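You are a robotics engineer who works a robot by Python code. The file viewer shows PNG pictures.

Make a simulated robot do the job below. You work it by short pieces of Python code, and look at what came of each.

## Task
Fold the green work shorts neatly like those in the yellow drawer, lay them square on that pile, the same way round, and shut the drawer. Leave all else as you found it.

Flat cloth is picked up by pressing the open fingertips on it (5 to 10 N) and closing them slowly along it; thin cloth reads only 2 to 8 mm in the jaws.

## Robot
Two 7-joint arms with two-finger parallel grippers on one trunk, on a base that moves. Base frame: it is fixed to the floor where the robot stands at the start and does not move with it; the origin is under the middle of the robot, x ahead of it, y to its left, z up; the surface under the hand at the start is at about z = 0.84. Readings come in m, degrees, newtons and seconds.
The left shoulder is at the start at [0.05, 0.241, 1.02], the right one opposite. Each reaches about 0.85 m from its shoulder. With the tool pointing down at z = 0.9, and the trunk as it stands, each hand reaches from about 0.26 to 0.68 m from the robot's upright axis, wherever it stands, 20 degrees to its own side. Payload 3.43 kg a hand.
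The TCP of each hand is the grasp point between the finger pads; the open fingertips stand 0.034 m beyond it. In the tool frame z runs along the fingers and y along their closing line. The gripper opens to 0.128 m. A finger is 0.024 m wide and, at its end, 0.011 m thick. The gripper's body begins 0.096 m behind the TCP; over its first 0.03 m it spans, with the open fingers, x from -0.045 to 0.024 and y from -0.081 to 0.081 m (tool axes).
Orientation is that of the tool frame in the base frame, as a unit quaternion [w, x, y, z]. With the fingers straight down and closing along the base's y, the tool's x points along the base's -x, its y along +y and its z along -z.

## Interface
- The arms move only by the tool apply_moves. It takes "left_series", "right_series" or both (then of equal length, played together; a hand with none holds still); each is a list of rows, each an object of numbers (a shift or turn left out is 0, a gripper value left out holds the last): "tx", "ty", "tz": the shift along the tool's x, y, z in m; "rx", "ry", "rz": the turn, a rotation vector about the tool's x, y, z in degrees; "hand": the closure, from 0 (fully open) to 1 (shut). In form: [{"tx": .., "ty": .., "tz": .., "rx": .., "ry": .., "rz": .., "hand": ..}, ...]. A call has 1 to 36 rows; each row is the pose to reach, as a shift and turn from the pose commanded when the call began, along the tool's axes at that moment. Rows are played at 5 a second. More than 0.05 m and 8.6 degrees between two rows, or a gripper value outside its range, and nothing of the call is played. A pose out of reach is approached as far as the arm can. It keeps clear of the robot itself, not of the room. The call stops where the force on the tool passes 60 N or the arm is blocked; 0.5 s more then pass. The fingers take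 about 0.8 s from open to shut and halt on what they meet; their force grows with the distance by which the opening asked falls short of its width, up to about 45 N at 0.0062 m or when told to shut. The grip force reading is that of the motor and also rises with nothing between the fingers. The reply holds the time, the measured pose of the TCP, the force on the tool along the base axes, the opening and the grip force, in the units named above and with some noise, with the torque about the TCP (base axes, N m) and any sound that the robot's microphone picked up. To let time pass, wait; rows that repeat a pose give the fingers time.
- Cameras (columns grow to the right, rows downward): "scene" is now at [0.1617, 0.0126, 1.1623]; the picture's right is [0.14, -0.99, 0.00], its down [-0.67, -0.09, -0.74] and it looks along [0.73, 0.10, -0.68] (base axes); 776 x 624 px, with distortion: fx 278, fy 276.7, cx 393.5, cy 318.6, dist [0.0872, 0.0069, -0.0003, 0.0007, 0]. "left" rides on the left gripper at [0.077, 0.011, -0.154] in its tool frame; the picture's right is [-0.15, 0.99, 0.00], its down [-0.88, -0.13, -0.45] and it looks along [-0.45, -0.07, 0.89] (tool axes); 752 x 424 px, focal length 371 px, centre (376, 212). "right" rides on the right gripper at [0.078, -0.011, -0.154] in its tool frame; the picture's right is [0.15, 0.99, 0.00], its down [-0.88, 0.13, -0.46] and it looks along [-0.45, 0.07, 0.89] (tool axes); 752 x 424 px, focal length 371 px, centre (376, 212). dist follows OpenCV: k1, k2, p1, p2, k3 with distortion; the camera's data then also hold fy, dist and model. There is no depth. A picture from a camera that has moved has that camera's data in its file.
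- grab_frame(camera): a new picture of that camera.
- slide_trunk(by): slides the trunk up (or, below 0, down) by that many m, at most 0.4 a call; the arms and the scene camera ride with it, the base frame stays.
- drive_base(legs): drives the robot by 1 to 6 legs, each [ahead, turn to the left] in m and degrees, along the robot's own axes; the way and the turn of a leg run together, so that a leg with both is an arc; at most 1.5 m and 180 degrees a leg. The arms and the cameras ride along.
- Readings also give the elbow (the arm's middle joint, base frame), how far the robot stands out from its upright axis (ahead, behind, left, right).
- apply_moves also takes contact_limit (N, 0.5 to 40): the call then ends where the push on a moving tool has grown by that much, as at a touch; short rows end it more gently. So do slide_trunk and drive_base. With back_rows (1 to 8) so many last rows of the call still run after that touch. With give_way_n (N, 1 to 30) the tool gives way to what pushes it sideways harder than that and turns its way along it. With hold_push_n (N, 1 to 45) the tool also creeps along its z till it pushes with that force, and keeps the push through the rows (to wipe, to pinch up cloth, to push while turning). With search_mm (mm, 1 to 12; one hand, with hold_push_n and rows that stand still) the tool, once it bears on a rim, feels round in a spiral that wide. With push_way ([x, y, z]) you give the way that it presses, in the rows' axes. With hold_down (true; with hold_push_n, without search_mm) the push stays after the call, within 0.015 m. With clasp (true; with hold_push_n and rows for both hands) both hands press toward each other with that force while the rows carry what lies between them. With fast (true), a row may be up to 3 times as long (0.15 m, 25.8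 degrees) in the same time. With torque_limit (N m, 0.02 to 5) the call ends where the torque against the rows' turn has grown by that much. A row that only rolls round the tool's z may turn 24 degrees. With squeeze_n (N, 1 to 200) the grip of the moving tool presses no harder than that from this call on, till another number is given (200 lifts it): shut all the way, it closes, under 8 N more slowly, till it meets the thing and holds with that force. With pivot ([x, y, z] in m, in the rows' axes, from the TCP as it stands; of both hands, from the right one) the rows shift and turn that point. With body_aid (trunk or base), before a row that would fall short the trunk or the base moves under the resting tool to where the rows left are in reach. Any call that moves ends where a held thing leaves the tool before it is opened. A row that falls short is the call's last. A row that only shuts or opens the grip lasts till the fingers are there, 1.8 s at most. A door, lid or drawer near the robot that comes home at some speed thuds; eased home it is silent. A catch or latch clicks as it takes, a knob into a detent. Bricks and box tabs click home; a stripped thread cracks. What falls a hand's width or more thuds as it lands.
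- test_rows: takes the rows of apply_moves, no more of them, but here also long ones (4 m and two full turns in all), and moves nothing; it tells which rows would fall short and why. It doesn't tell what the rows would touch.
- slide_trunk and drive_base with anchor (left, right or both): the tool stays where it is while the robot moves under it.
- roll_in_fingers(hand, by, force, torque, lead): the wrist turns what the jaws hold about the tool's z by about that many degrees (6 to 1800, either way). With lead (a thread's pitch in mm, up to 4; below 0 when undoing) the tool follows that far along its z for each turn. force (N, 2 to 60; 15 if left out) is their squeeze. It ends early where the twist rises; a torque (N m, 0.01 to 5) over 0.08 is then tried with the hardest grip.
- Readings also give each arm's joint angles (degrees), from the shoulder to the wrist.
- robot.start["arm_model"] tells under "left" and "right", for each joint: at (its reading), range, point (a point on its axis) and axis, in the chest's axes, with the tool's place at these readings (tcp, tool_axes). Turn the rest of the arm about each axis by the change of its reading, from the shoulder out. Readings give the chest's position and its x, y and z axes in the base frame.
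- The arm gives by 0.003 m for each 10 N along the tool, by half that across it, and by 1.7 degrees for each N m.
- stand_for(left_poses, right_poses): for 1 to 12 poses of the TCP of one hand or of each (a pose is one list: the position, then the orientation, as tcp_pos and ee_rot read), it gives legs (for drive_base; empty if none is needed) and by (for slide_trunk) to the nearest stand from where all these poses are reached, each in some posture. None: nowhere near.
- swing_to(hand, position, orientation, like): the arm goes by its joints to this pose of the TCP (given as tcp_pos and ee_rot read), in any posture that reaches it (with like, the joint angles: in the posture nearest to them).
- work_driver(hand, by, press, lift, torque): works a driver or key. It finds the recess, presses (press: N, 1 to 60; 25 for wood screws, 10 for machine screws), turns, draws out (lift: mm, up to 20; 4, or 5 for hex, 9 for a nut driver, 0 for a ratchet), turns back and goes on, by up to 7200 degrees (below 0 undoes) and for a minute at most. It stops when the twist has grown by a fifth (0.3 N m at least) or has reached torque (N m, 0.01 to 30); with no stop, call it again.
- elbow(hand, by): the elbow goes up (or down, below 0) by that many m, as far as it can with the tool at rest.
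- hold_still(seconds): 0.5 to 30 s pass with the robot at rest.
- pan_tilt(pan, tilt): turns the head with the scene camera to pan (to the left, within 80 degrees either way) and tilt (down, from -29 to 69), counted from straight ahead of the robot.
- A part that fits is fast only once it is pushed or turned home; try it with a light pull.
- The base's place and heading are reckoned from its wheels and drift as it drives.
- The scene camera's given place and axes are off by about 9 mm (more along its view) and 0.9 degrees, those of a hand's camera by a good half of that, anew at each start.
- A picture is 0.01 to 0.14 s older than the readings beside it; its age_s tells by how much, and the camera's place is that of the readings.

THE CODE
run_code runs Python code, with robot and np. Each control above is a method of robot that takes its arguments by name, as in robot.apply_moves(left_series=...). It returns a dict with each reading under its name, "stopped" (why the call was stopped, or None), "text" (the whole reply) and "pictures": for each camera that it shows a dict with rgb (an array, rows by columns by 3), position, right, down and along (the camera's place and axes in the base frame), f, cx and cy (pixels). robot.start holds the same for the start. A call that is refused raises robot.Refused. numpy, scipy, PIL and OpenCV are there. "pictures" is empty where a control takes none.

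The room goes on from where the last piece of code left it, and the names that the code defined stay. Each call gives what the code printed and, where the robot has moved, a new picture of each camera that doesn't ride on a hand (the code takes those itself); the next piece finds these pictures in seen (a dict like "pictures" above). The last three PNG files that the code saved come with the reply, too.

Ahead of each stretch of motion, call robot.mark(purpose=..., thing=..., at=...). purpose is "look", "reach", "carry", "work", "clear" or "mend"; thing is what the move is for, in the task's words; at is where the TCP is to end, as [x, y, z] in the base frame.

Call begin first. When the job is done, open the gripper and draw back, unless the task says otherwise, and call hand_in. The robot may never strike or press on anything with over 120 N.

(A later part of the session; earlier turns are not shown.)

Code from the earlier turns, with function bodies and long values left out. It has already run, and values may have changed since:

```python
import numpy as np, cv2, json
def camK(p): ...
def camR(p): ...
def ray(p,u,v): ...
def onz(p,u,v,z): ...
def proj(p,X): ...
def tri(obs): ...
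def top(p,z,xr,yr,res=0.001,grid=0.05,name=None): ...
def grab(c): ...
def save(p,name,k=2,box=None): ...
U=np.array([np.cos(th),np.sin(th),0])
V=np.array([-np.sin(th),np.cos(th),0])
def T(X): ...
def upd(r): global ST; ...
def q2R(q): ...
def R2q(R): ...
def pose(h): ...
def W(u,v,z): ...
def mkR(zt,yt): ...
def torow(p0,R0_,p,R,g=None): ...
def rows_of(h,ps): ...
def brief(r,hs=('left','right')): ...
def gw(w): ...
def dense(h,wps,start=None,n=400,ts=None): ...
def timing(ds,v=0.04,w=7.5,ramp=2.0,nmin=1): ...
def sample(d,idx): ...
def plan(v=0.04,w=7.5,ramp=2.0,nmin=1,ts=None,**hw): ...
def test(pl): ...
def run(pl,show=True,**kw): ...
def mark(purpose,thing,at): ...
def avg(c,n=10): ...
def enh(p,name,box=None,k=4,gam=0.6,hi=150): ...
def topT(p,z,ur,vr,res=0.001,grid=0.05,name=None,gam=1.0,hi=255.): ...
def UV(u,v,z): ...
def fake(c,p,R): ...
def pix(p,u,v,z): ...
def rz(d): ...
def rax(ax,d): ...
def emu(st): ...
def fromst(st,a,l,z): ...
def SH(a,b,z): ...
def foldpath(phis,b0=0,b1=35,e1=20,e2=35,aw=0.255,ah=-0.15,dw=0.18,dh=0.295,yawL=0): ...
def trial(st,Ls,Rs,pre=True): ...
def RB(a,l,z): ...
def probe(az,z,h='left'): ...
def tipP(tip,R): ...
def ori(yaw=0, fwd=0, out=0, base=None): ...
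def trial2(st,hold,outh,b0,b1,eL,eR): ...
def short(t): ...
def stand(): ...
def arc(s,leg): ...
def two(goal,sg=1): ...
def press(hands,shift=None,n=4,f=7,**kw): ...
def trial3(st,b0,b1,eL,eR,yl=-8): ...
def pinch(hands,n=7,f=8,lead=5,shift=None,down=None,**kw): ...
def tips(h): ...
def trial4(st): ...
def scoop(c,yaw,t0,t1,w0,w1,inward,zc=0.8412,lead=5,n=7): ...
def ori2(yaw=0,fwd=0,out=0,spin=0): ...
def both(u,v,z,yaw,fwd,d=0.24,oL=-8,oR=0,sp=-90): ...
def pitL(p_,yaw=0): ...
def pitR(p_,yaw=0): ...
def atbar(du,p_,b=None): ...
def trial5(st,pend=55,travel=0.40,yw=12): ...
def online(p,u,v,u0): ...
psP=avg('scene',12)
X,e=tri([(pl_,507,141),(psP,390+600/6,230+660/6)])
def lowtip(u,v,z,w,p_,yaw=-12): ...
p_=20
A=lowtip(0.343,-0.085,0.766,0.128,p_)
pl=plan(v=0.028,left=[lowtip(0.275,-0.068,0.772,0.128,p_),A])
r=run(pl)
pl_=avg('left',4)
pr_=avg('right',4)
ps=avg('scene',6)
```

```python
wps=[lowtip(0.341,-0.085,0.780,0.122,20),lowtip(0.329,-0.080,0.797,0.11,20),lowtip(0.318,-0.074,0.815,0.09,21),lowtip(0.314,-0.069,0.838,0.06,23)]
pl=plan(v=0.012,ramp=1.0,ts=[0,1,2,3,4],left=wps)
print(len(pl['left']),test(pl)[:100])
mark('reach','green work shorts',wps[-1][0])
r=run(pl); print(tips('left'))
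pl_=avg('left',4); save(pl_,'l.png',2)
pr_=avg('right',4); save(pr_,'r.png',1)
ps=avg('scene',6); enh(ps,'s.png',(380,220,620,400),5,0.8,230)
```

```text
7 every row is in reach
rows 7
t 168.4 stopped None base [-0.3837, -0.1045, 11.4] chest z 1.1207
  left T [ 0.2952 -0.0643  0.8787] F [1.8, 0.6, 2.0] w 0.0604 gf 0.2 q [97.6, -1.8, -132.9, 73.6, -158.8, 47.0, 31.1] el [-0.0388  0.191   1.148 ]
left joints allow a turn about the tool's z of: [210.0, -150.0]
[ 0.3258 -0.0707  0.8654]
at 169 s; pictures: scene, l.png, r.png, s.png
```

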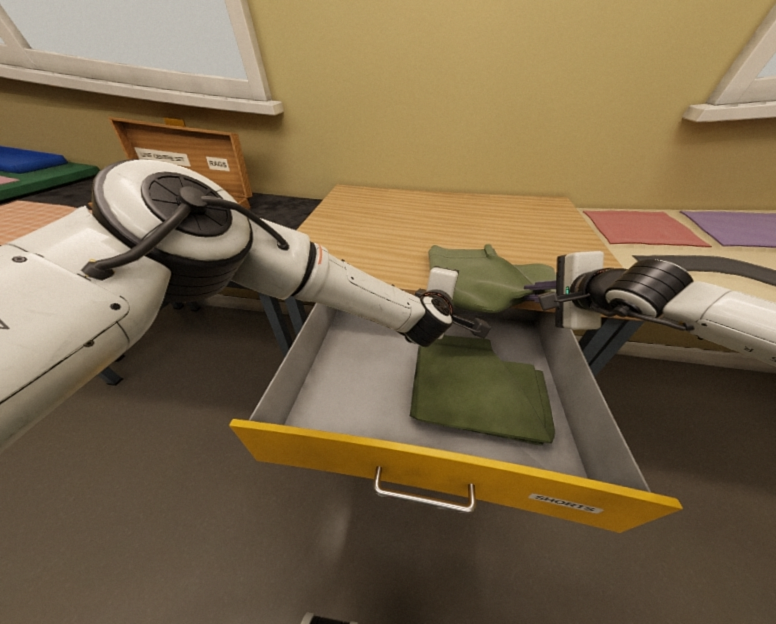

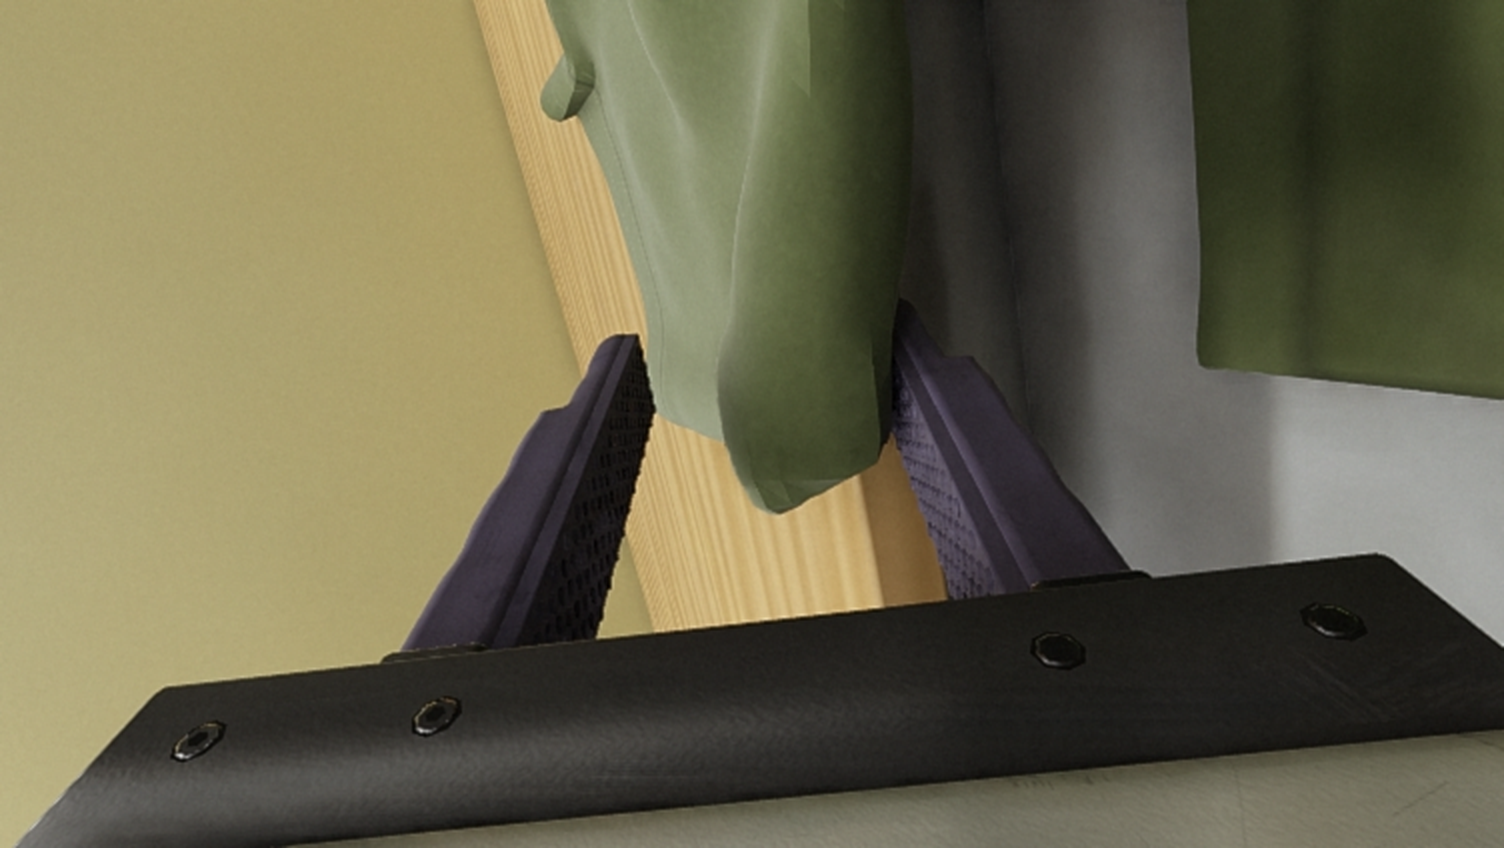

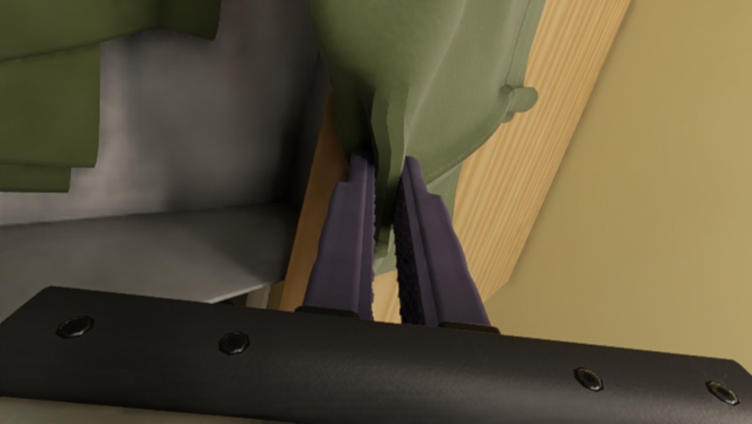

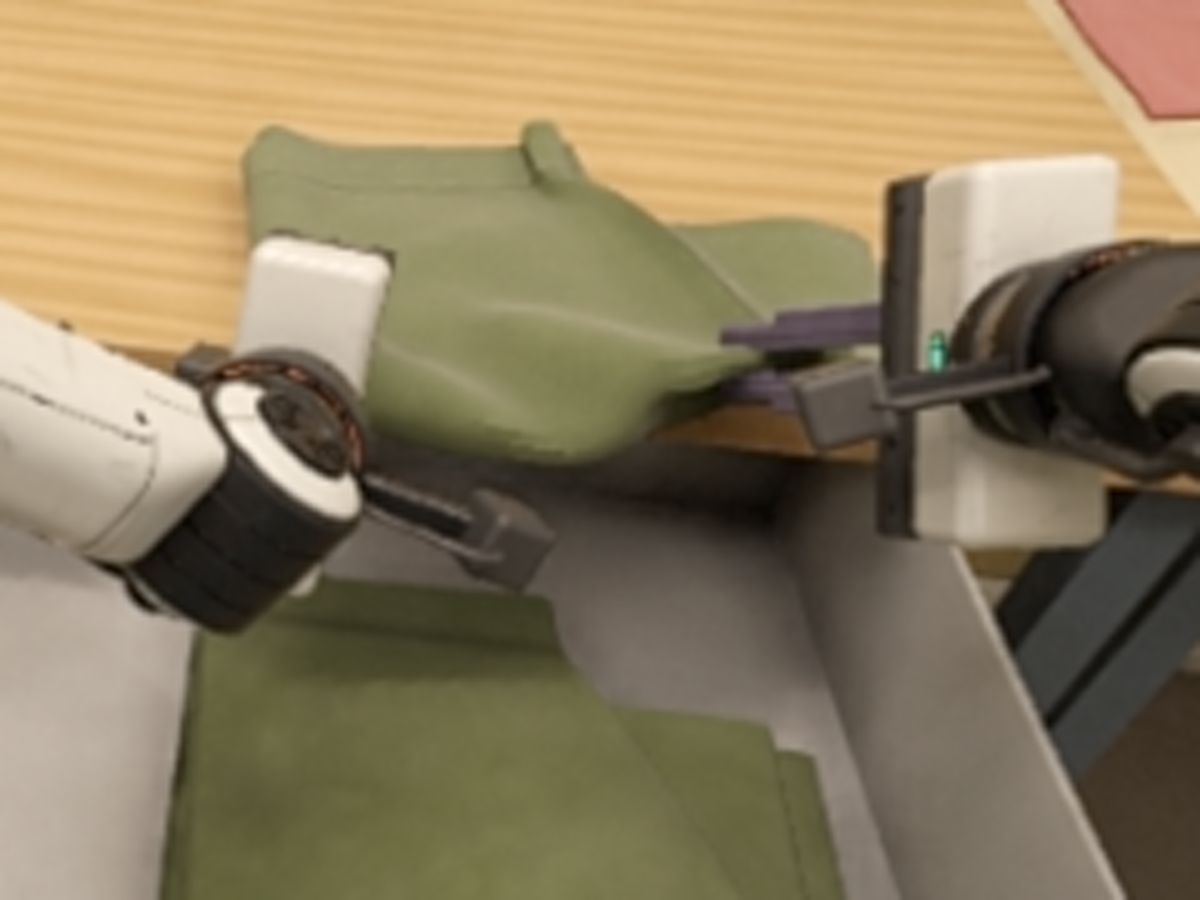

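```python
E=tipP(W(0.329,-0.068,0.862),pitL(24,-12))
mark('reach','green work shorts',E[0])
p0,R0=pose('left')
rows=[(p0+(E[0]-p0)*f,E[1],gw(w)) for f,w in ((0.3,0.045),(0.6,0.03),(0.9,0.015),(1,0.0),(1,0.0))]
r=run({'left':rows}); print(tips('left'))
pl_=avg('left',4); save(pl_,'l.png',2)
pr_=avg('right',4); save(pr_,'r.png',2)
ps=avg('scene',6); enh(ps,'s.png',(380,220,620,400),5,0.8,230)
```

```text
rows 5
t 171.4 stopped None base [-0.3837, -0.1045, 11.4] chest z 1.1207
  left T [ 0.2991 -0.062   0.8757] F [-0.8, -0.3, 1.8] w 0.0075 gf 38.6 q [97.6, -1.5, -133.0, 72.5, -157.6, 44.8, 29.6] el [-0.0386  0.1919  1.148 ]
left joints allow a turn about the tool's z of: [210.0, -160.0]
[ 0.3294 -0.0686  0.8618]
at 171 s; pictures: scene, l.png, r.png, s.png
```

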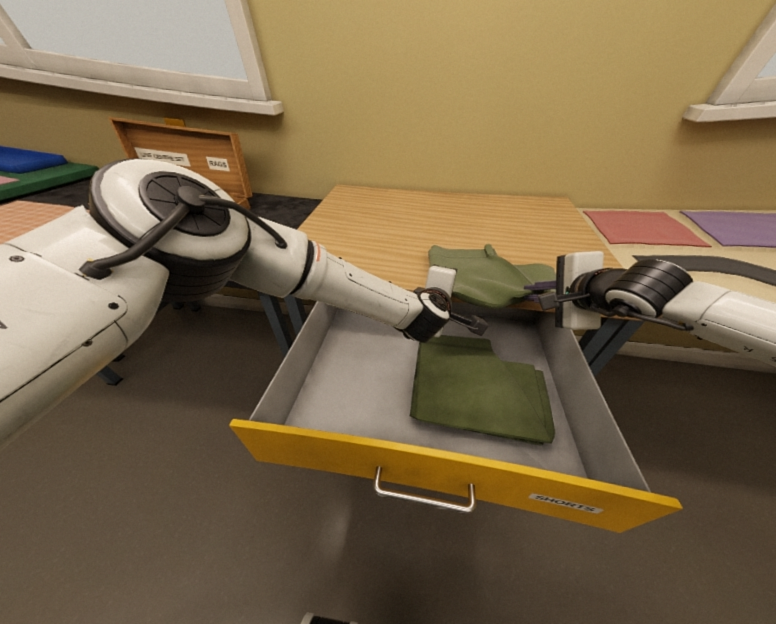

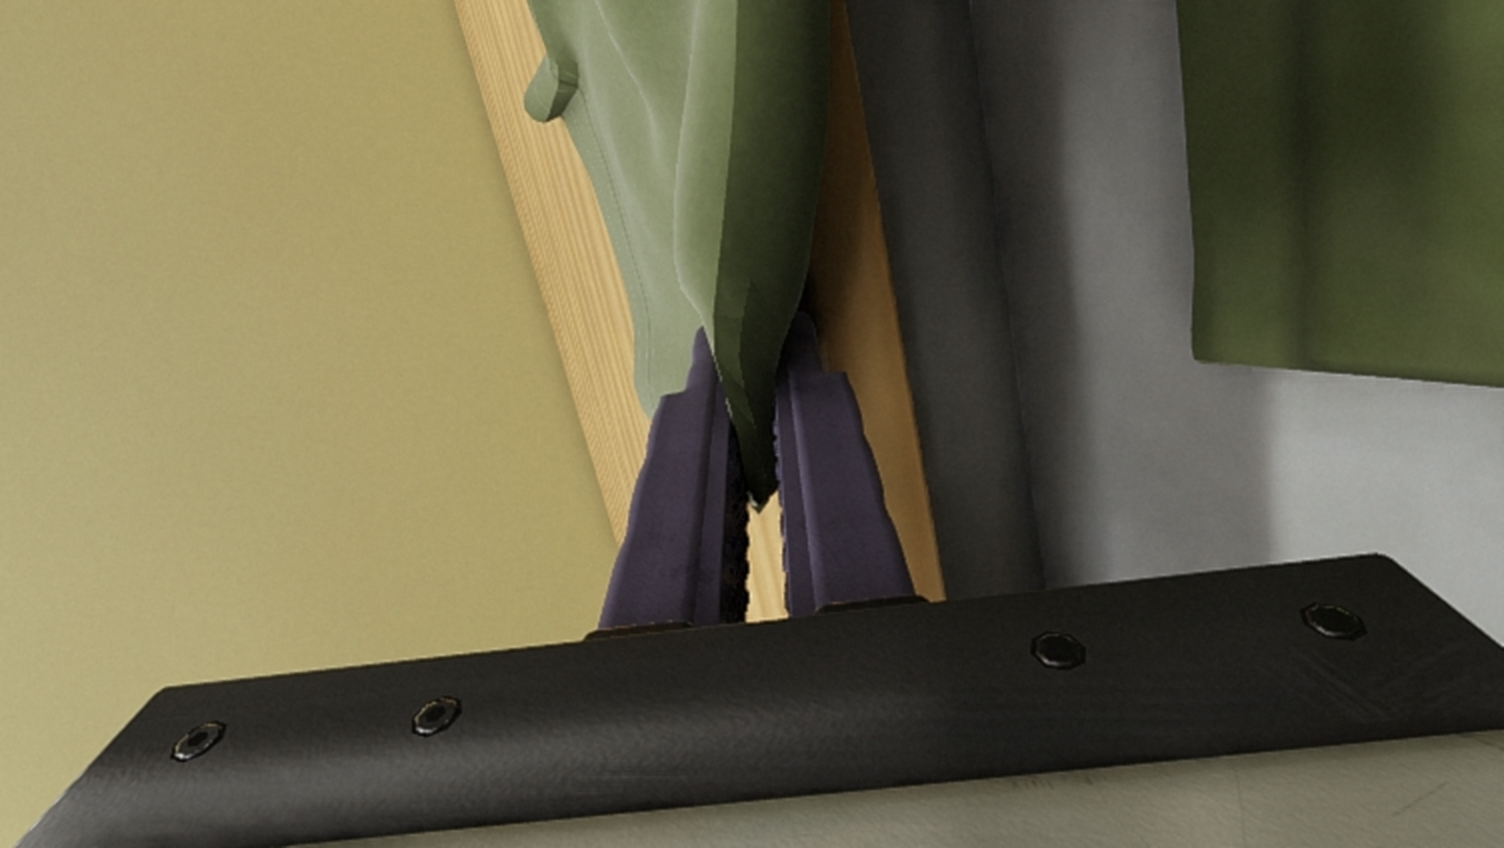

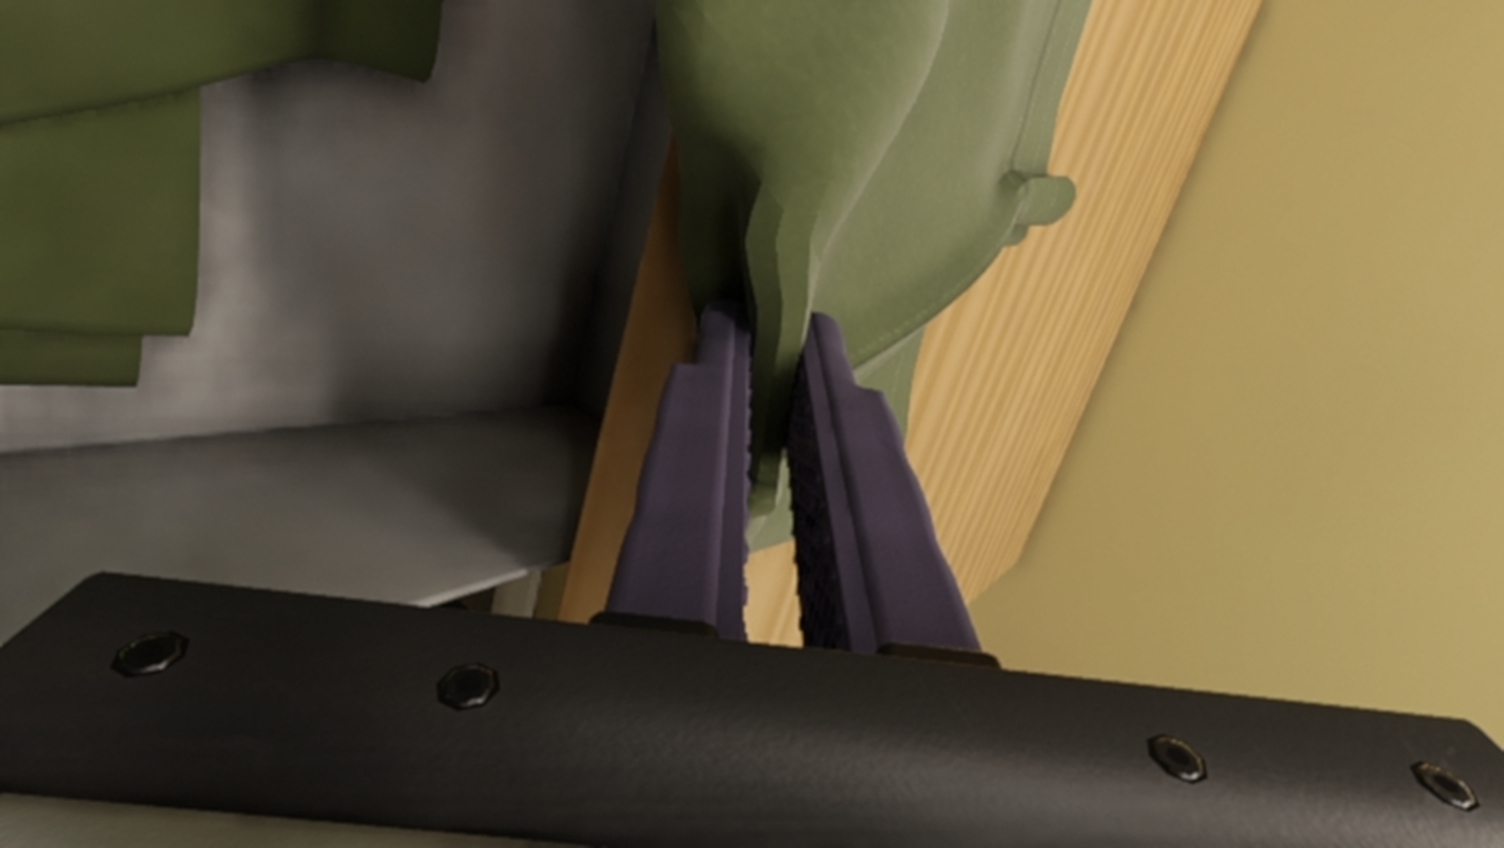

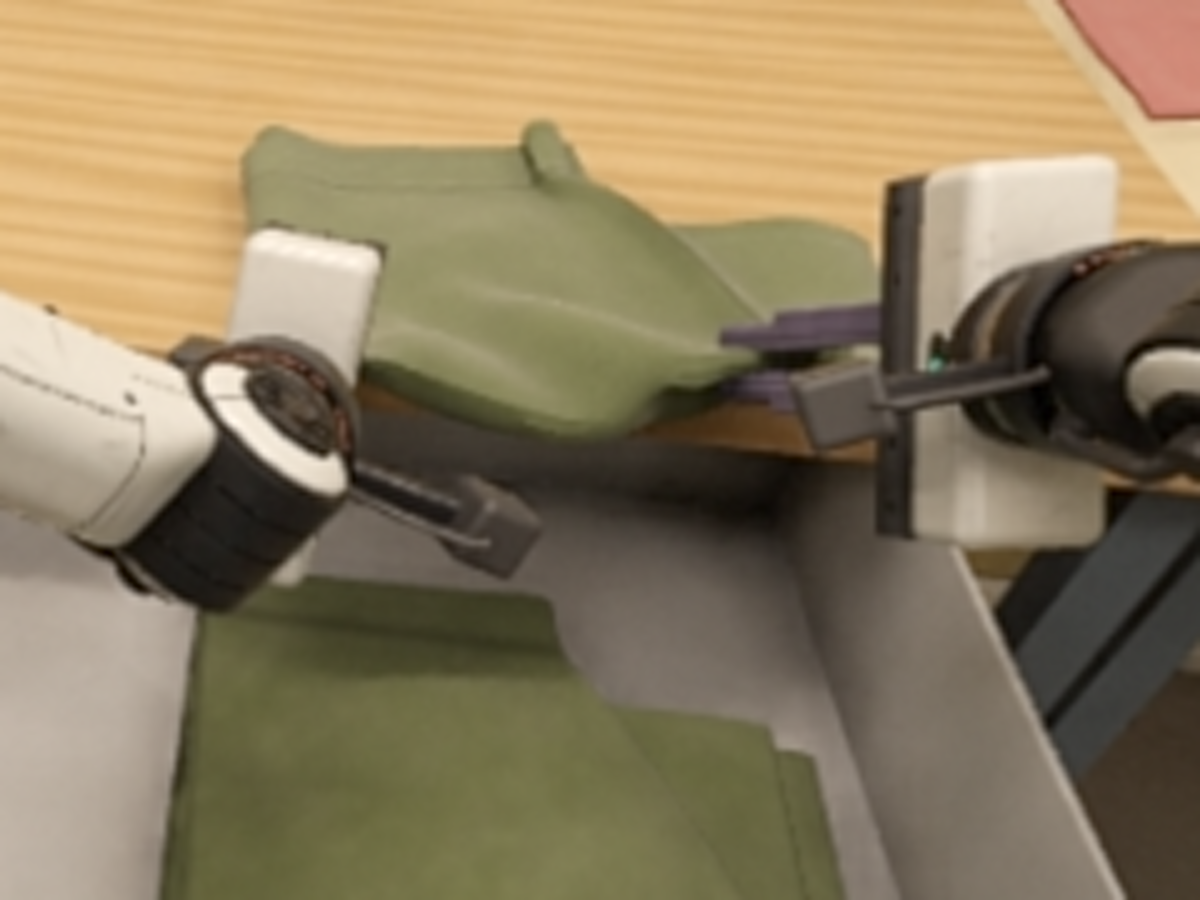

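```python
RL0=pose('left')[1]; RR0=pose('right')[1]
def oL(p_): return rax(V,p_-24)*RL0
def oR(p_): return rax(V,p_-38)*RR0
def two_at(u,z,p_,vl=-0.051,vr=-0.246,g=None,dul=0,dur=0,pl_=None):
    return (*tipP(W(u+dul,vl,z),oL(p_ if pl_ is None else pl_)),g),(*tipP(W(u+dur,vr,z),oR(p_)),g)
def plan2(lst,**kw): return plan(left=[a for a,b in lst],right=[b for a,b in lst],**kw)
lift=[two_at(0.335,0.93,42,-0.06,-0.251,pl_=34),two_at(0.325,1.01,47,-0.053,-0.247,pl_=44),two_at(0.293,1.062,50)]
lay=[two_at(0.30,1.0,50),two_at(0.295,0.93,50),two_at(0.24,0.85,52),two_at(0.17,0.78,58),two_at(0.107,0.725,68)]
print(test(plan2(lift,v=0.03))[:300])
print(test(plan2(lift+lay,v=0.03))[:400])
print(T(onz(ps,428.8,251,0.855)))
for p_ in (50,68):
    a,b=two_at(0.107,0.725,p_)
    print(T(a[0]+a[1].apply([0.077,0.011,-0.154])),T(b[0]+b[1].apply([0.078,-0.011,-0.154])))
```

```text
every row is in reach
every row is in reach
[ 0.5078 -0.0177  0.855 ]
[-0.0329 -0.0886  0.8679] [-0.0343 -0.2006  0.8647]
[ 0.0181 -0.0886  0.9041] [ 0.0158 -0.2006  0.9016]
at 171 s; pictures: scene
```

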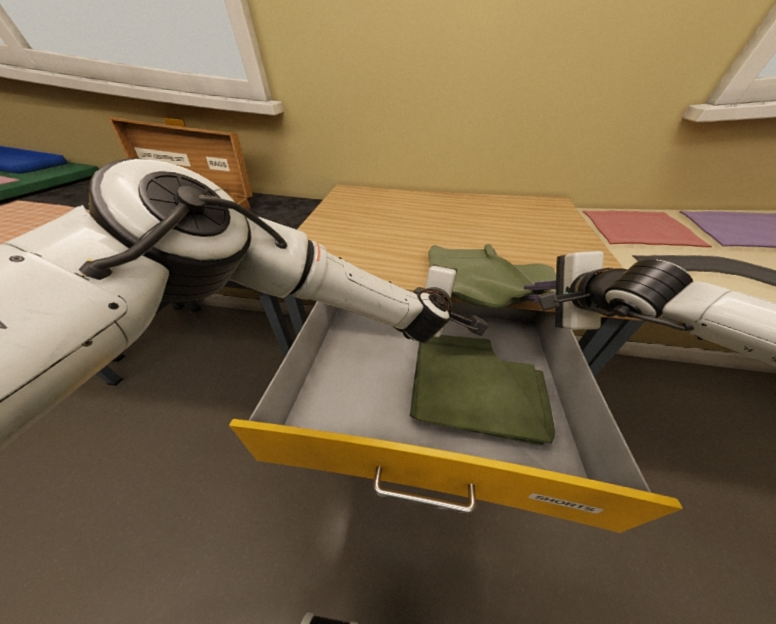

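```python
mark('carry','green work shorts',lift[-1][0][0])
r=run(plan2(lift,v=0.024,ramp=2.5)); print(tips('left'),tips('right'))
pl_=avg('left',4); save(pl_,'l.png',1.5)
pr_=avg('right',4); save(pr_,'r.png',1.5)
ps=avg('scene',6); enh(ps,'s.png',(360,120,640,460),4,0.8,230)
```

```text
rows 12
t 174.3 stopped None base [-0.3837, -0.1045, 11.4] chest z 1.121
  left T [ 0.2707 -0.0453  1.0873] F [1.1, -1.4, -2.4] w 0.0075 gf 38.6 q [118.9, 6.1, -110.9, 64.3, -83.4, 56.2, -38.3] el [-0.0716  0.2295  1.265 ]
  right T [ 0.2723 -0.2497  1.0884] F [0.3, 3.4, 2.4] w 0.0105 gf 44.8 q [98.6, 40.0, -75.8, 78.6, -103.8, 74.0, -61.8] el [-0.1035 -0.4514  1.163 ]
left joints allow a turn about the tool's z of: [130.0, -210.0]  |right joints allow a turn about the tool's z of: [240.0, -110.0]
[ 0.2918 -0.052   1.0615] [ 0.2934 -0.2442  1.0623]
at 175 s; pictures: scene, l.png, r.png, s.png
```

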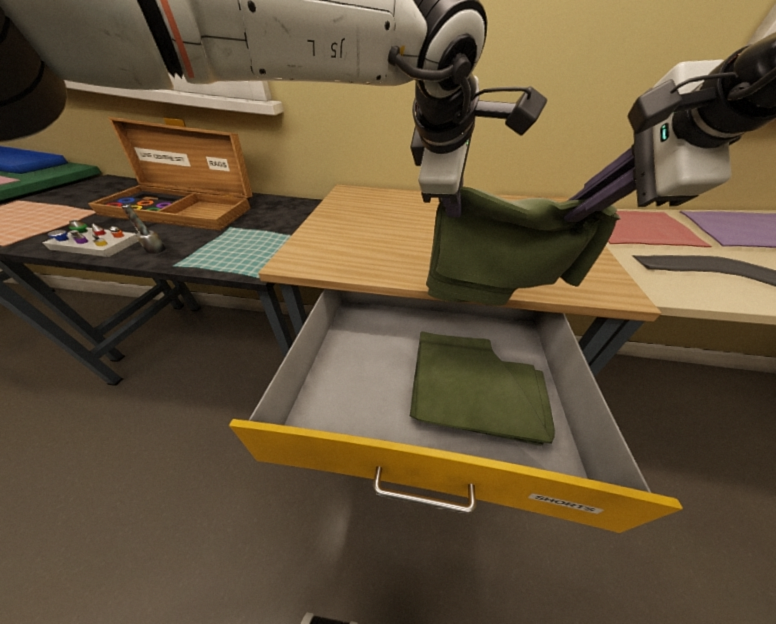

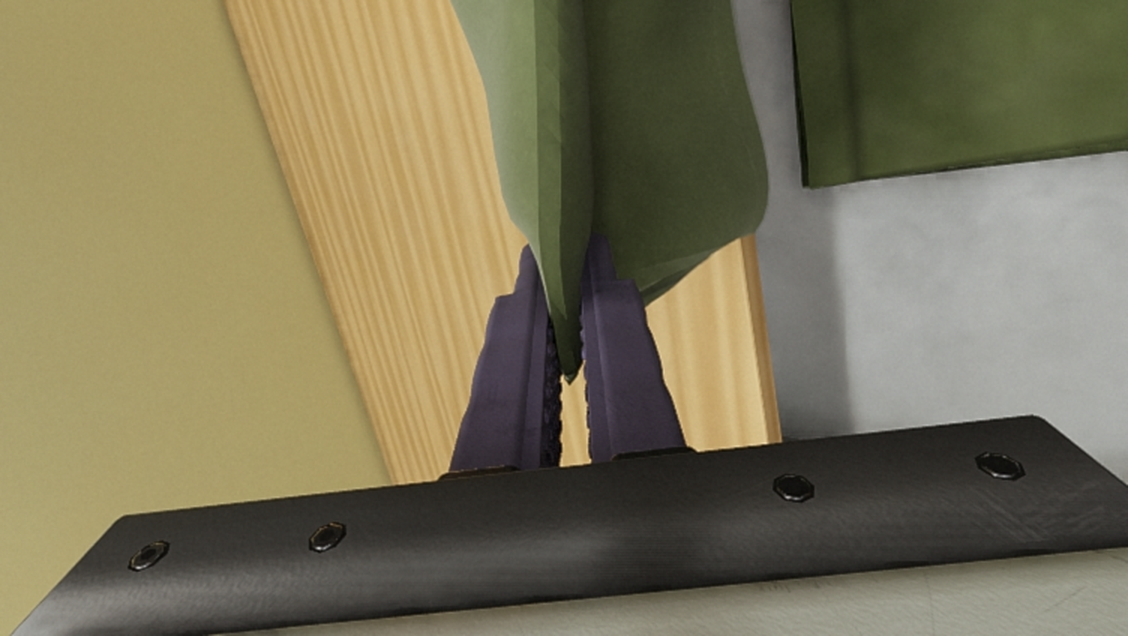

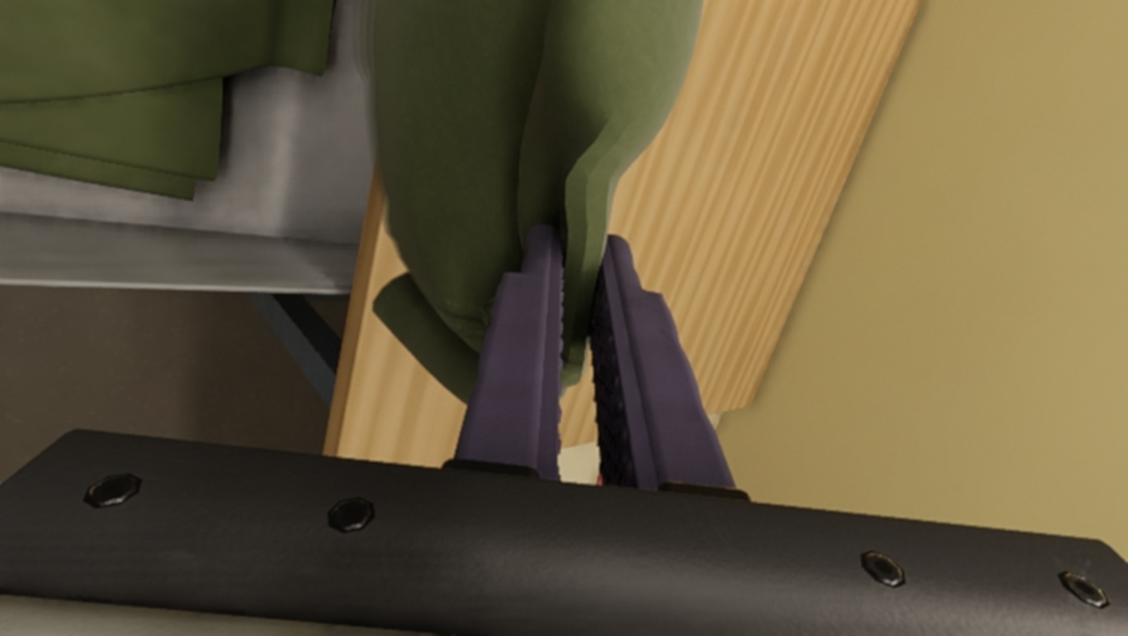

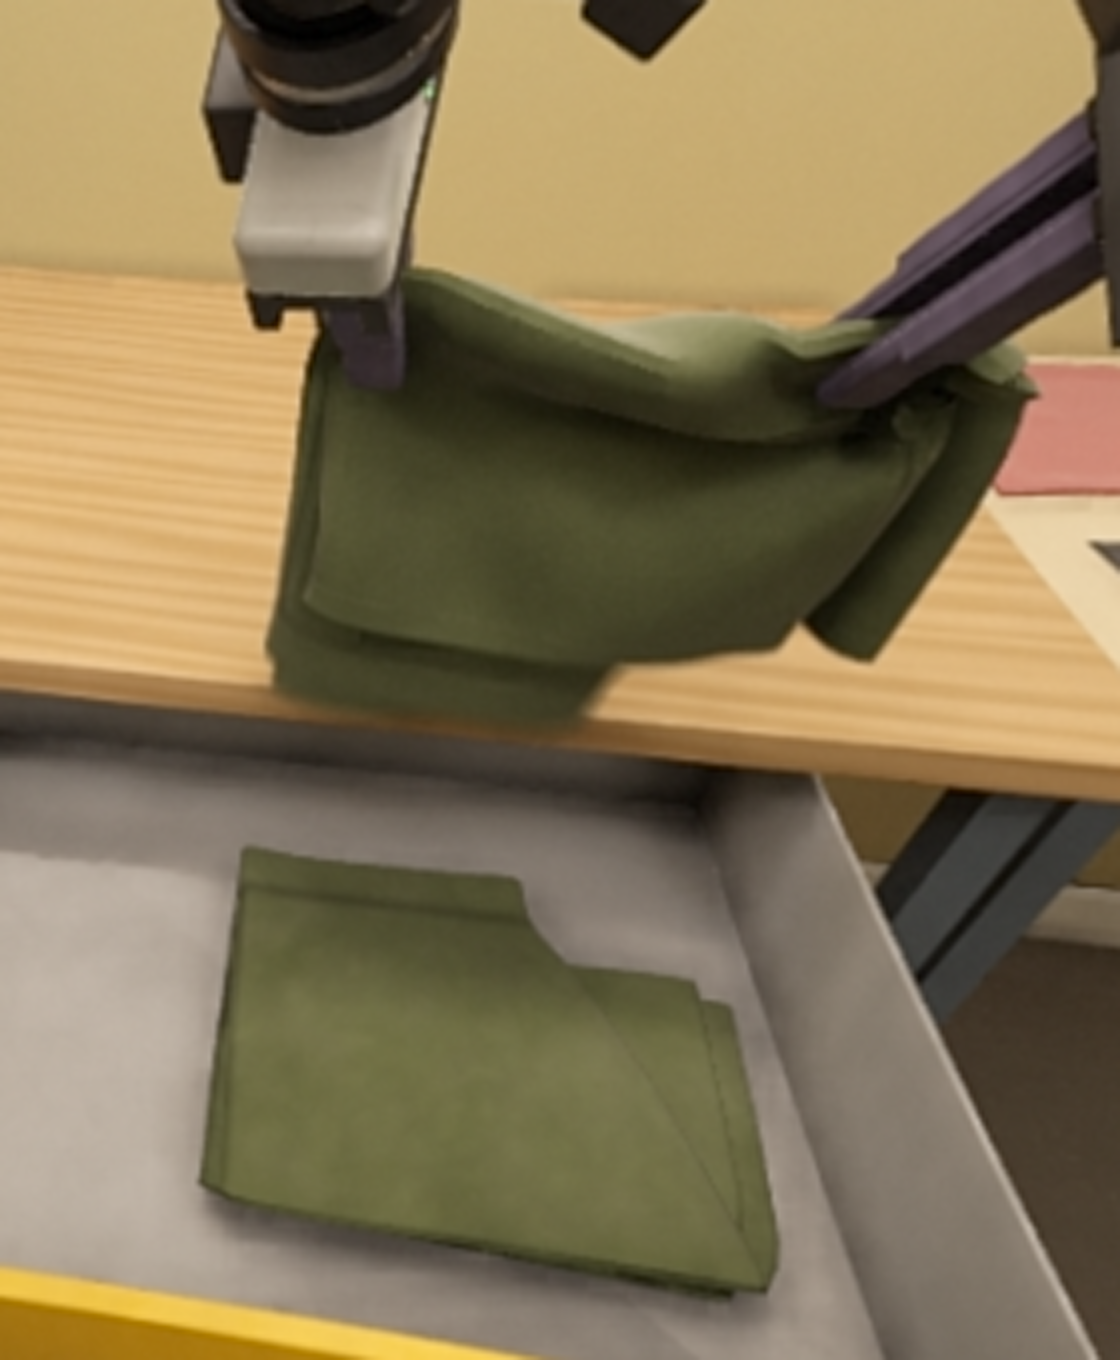

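```python
ps=avg('scene',12); enh(ps,'s.png',(420,175,630,320),7,0.6,150)
pr_=avg('right',8); enh(pr_,'r.png',(220,0,480,300),5,0.6,150)
pl_=avg('left',8); enh(pl_,'l.png',(280,0,600,300),4,0.6,150)
```

```text
at 178 s; pictures: s.png, r.png, l.png
```

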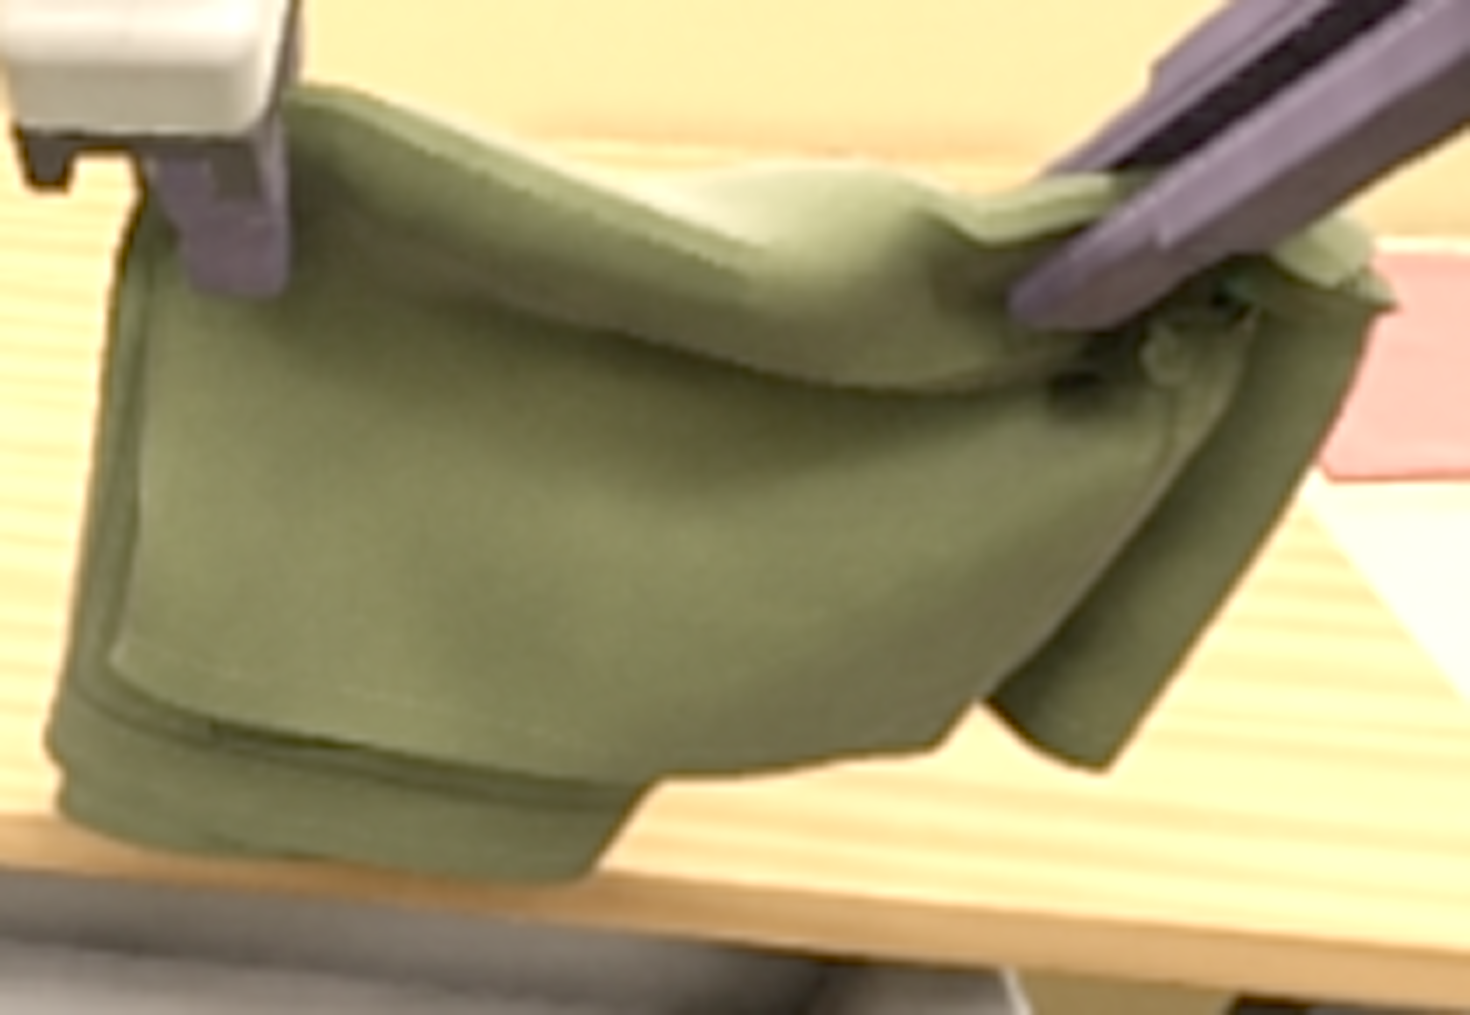

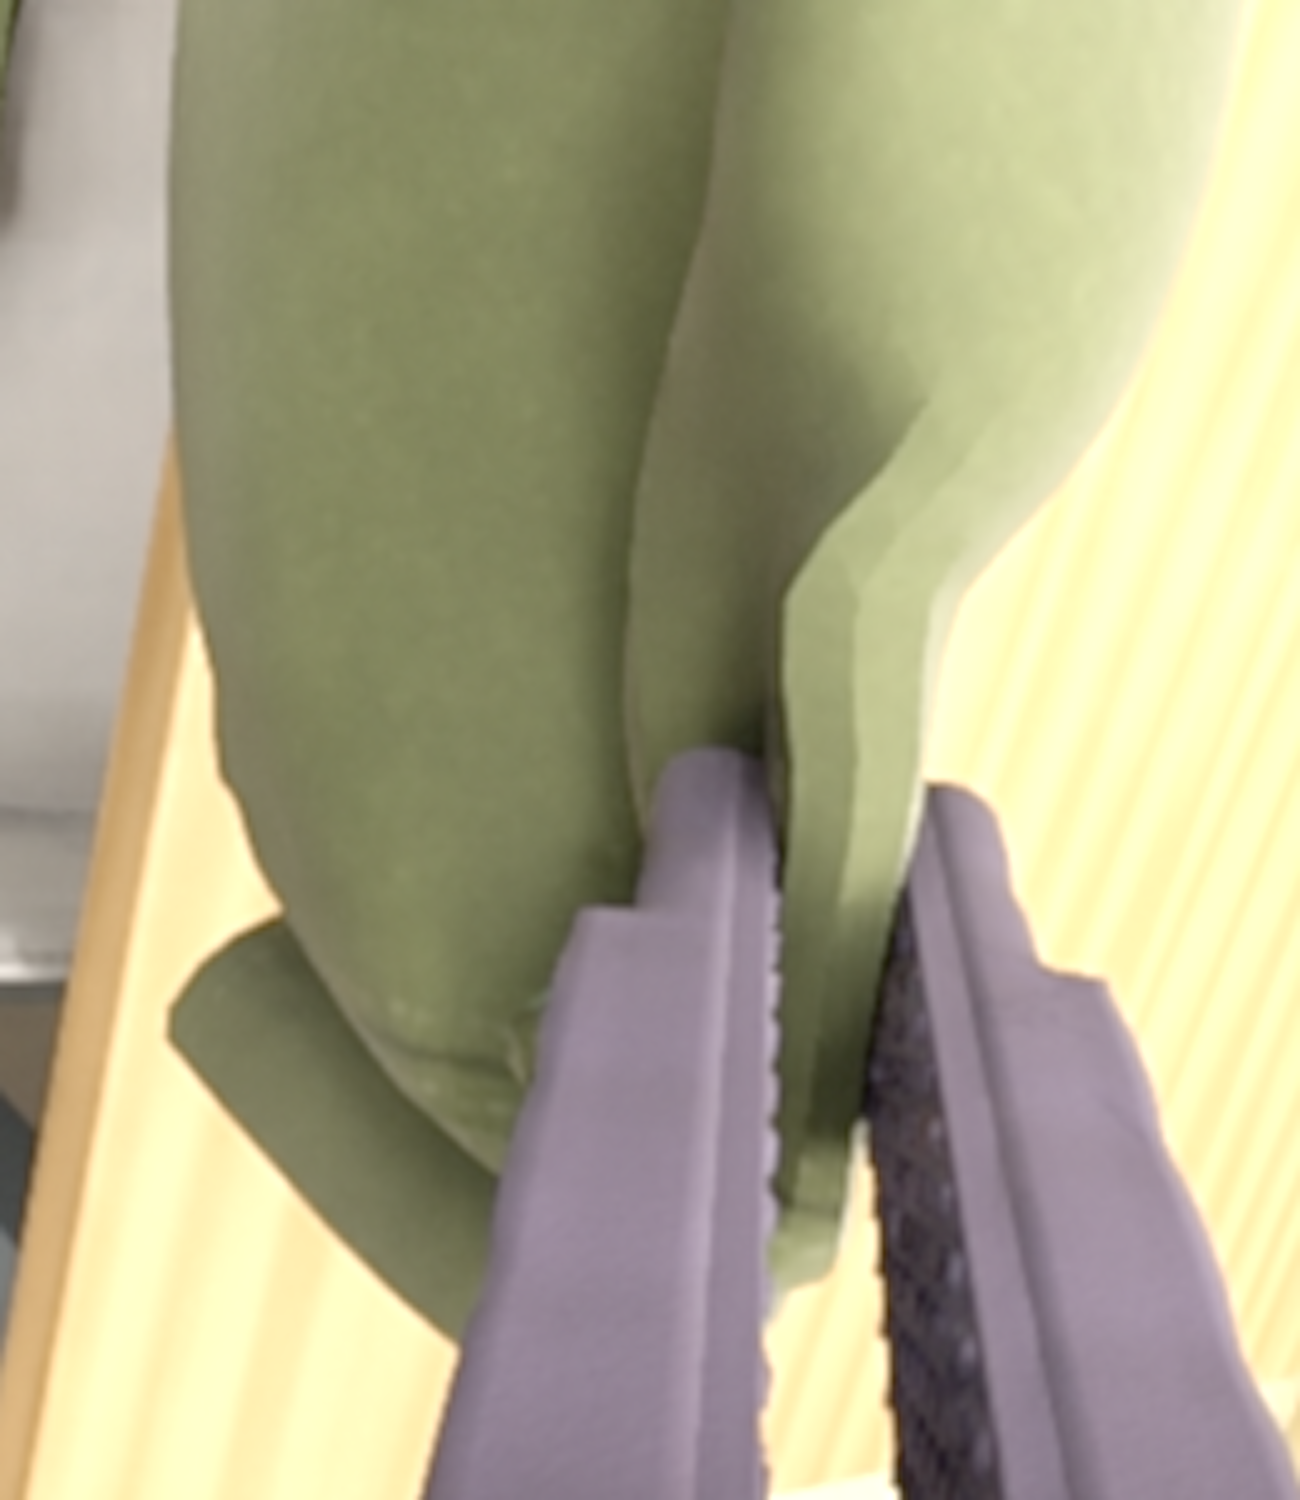

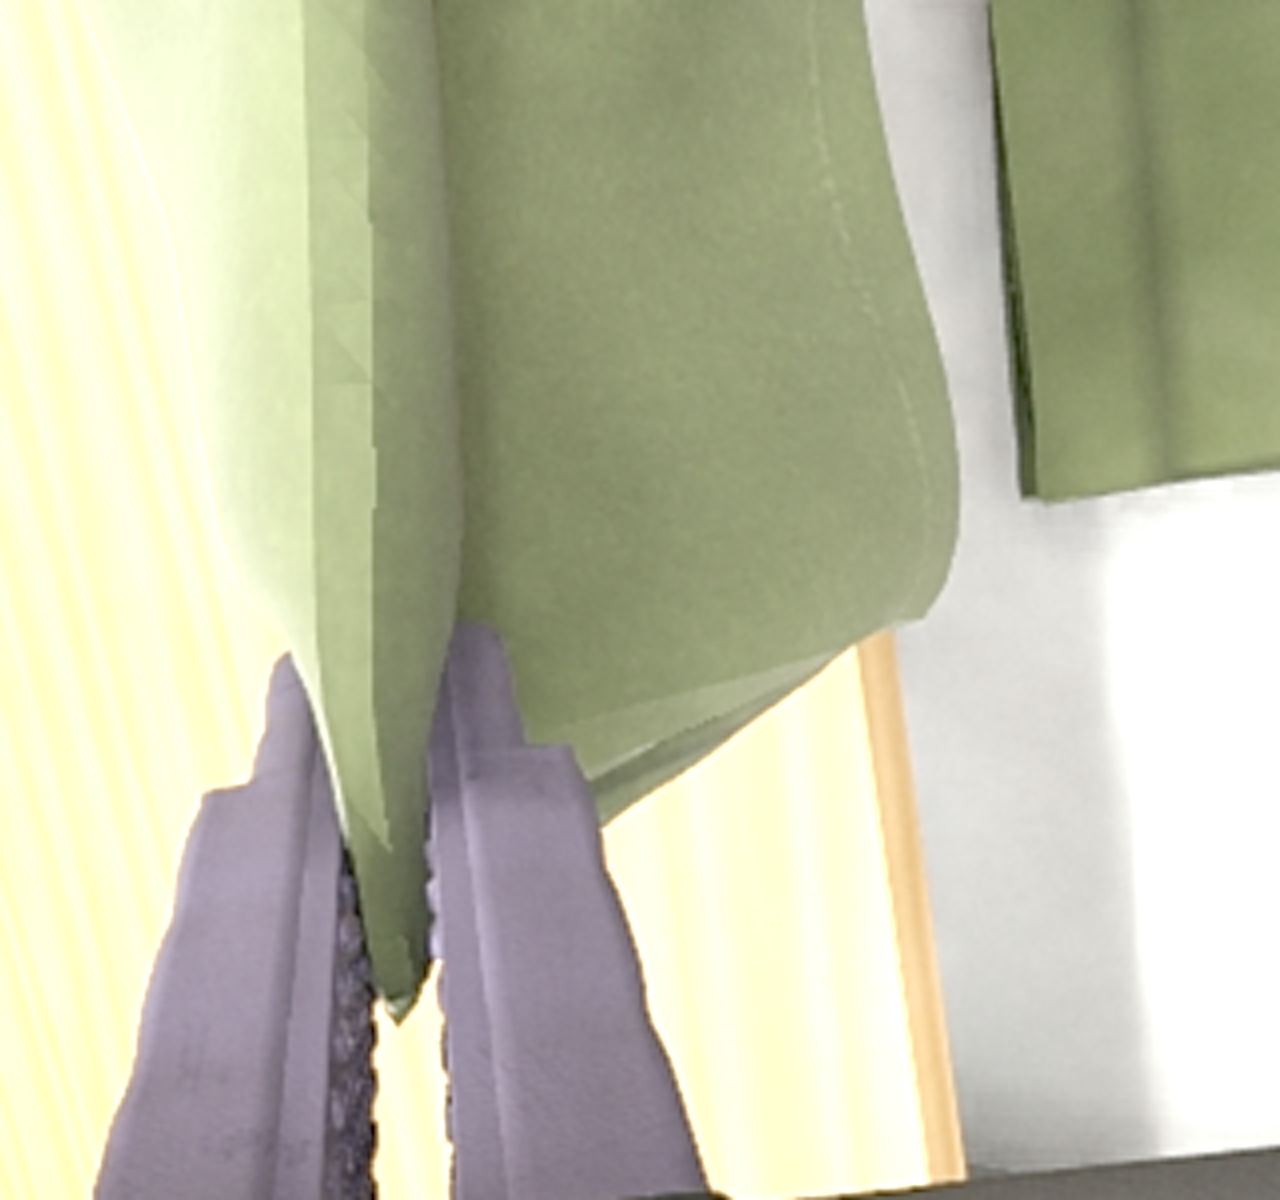

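```python
for n,o in (('near outer hem',[(ps,553.6,281.4),(pr_,264,154)]),('far outer hem',[(ps,578.3,285),(pr_,254,206)]),('inner hem',[(ps,436,269.3),(pl_,511.3,154.5)])):
    X,e=tri(o); print(n,T(X),np.round(e,4))
for u0 in (0.30,0.315,0.33): print(u0,'waistband',online(ps,428.6,290.7,u0),online(ps,470,299,u0),online(ps,503.6,300.4,u0))
print('table edge left cam',T(onz(pl_,494,162,0.84)),T(onz(pl_,512,295,0.84)),'right cam',T(onz(pr_,258,125,0.84)),T(onz(pr_,229,300,0.84)))
print('pile rear-left, left cam',T(onz(pl_,539,125,0.703)),T(onz(pl_,528,2,0.703)), T(onz(pl_,750,101,0.703)))
print('pile right cam',T(onz(pr_,215,50,0.703)),T(onz(pr_,143,120,0.7)),T(onz(pr_,129,133,0.69)))
print('pile scene',[np.round(T(onz(ps,360+u/4,120+v/4,0.703)),3).tolist() for u,v in ((245,848),(518,880),(695,982),(770,1288),(222,1196),(202,1182))])
X,e=tri([(pl_,539,125),(ps,360+245/4,120+848/4)]); print(T(X),e)
X,e=tri([(pr_,215,50),(ps,360+518/4,120+880/4)]); print(T(X),e)
```

```text
near outer hem [ 0.3023 -0.2761  0.9137] [0.0051 0.0051]
far outer hem [ 0.3083 -0.3285  0.9033] [0.0047 0.0047]
inner hem [ 0.2658 -0.0358  0.9469] [0.0013 0.0013]
0.3 waistband [ 0.3    -0.0251  0.8659] [ 0.3    -0.1231  0.8508] [ 0.3    -0.1974  0.854 ]
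0.315 waistband [ 0.315  -0.0254  0.8548] [ 0.315  -0.1262  0.8392] [ 0.315  -0.2026  0.8426]
0.33 waistband [ 0.33   -0.0257  0.8437] [ 0.33   -0.1293  0.8277] [ 0.33   -0.2078  0.8311]
table edge left cam [ 0.3328 -0.0089  0.84  ] [0.3363 0.1519 0.84  ] right cam [ 0.331  -0.2604  0.84  ] [ 0.334  -0.4719  0.84  ]
pile rear-left, left cam [ 0.3324 -0.0219  0.703 ] [ 0.3279 -0.1676  0.703 ] [ 0.1393 -0.0152  0.703 ]
pile right cam [ 0.3274 -0.202   0.703 ] [ 0.2597 -0.2998  0.7   ] [ 0.2488 -0.3195  0.69  ]
pile scene [[0.322, -0.017, 0.703], [0.316, -0.202, 0.703], [0.243, -0.297, 0.703], [0.055, -0.286, 0.703], [0.061, -0.02, 0.703], [0.067, -0.009, 0.703]]
[ 0.339  -0.0185  0.6857] [0.0010067102486659284, 0.0010067102486659033]
[ 0.3305 -0.2044  0.6903] [0.0026832406949358605, 0.002683240694935898]
at 178 s; pictures: none, as the robot has not moved
```

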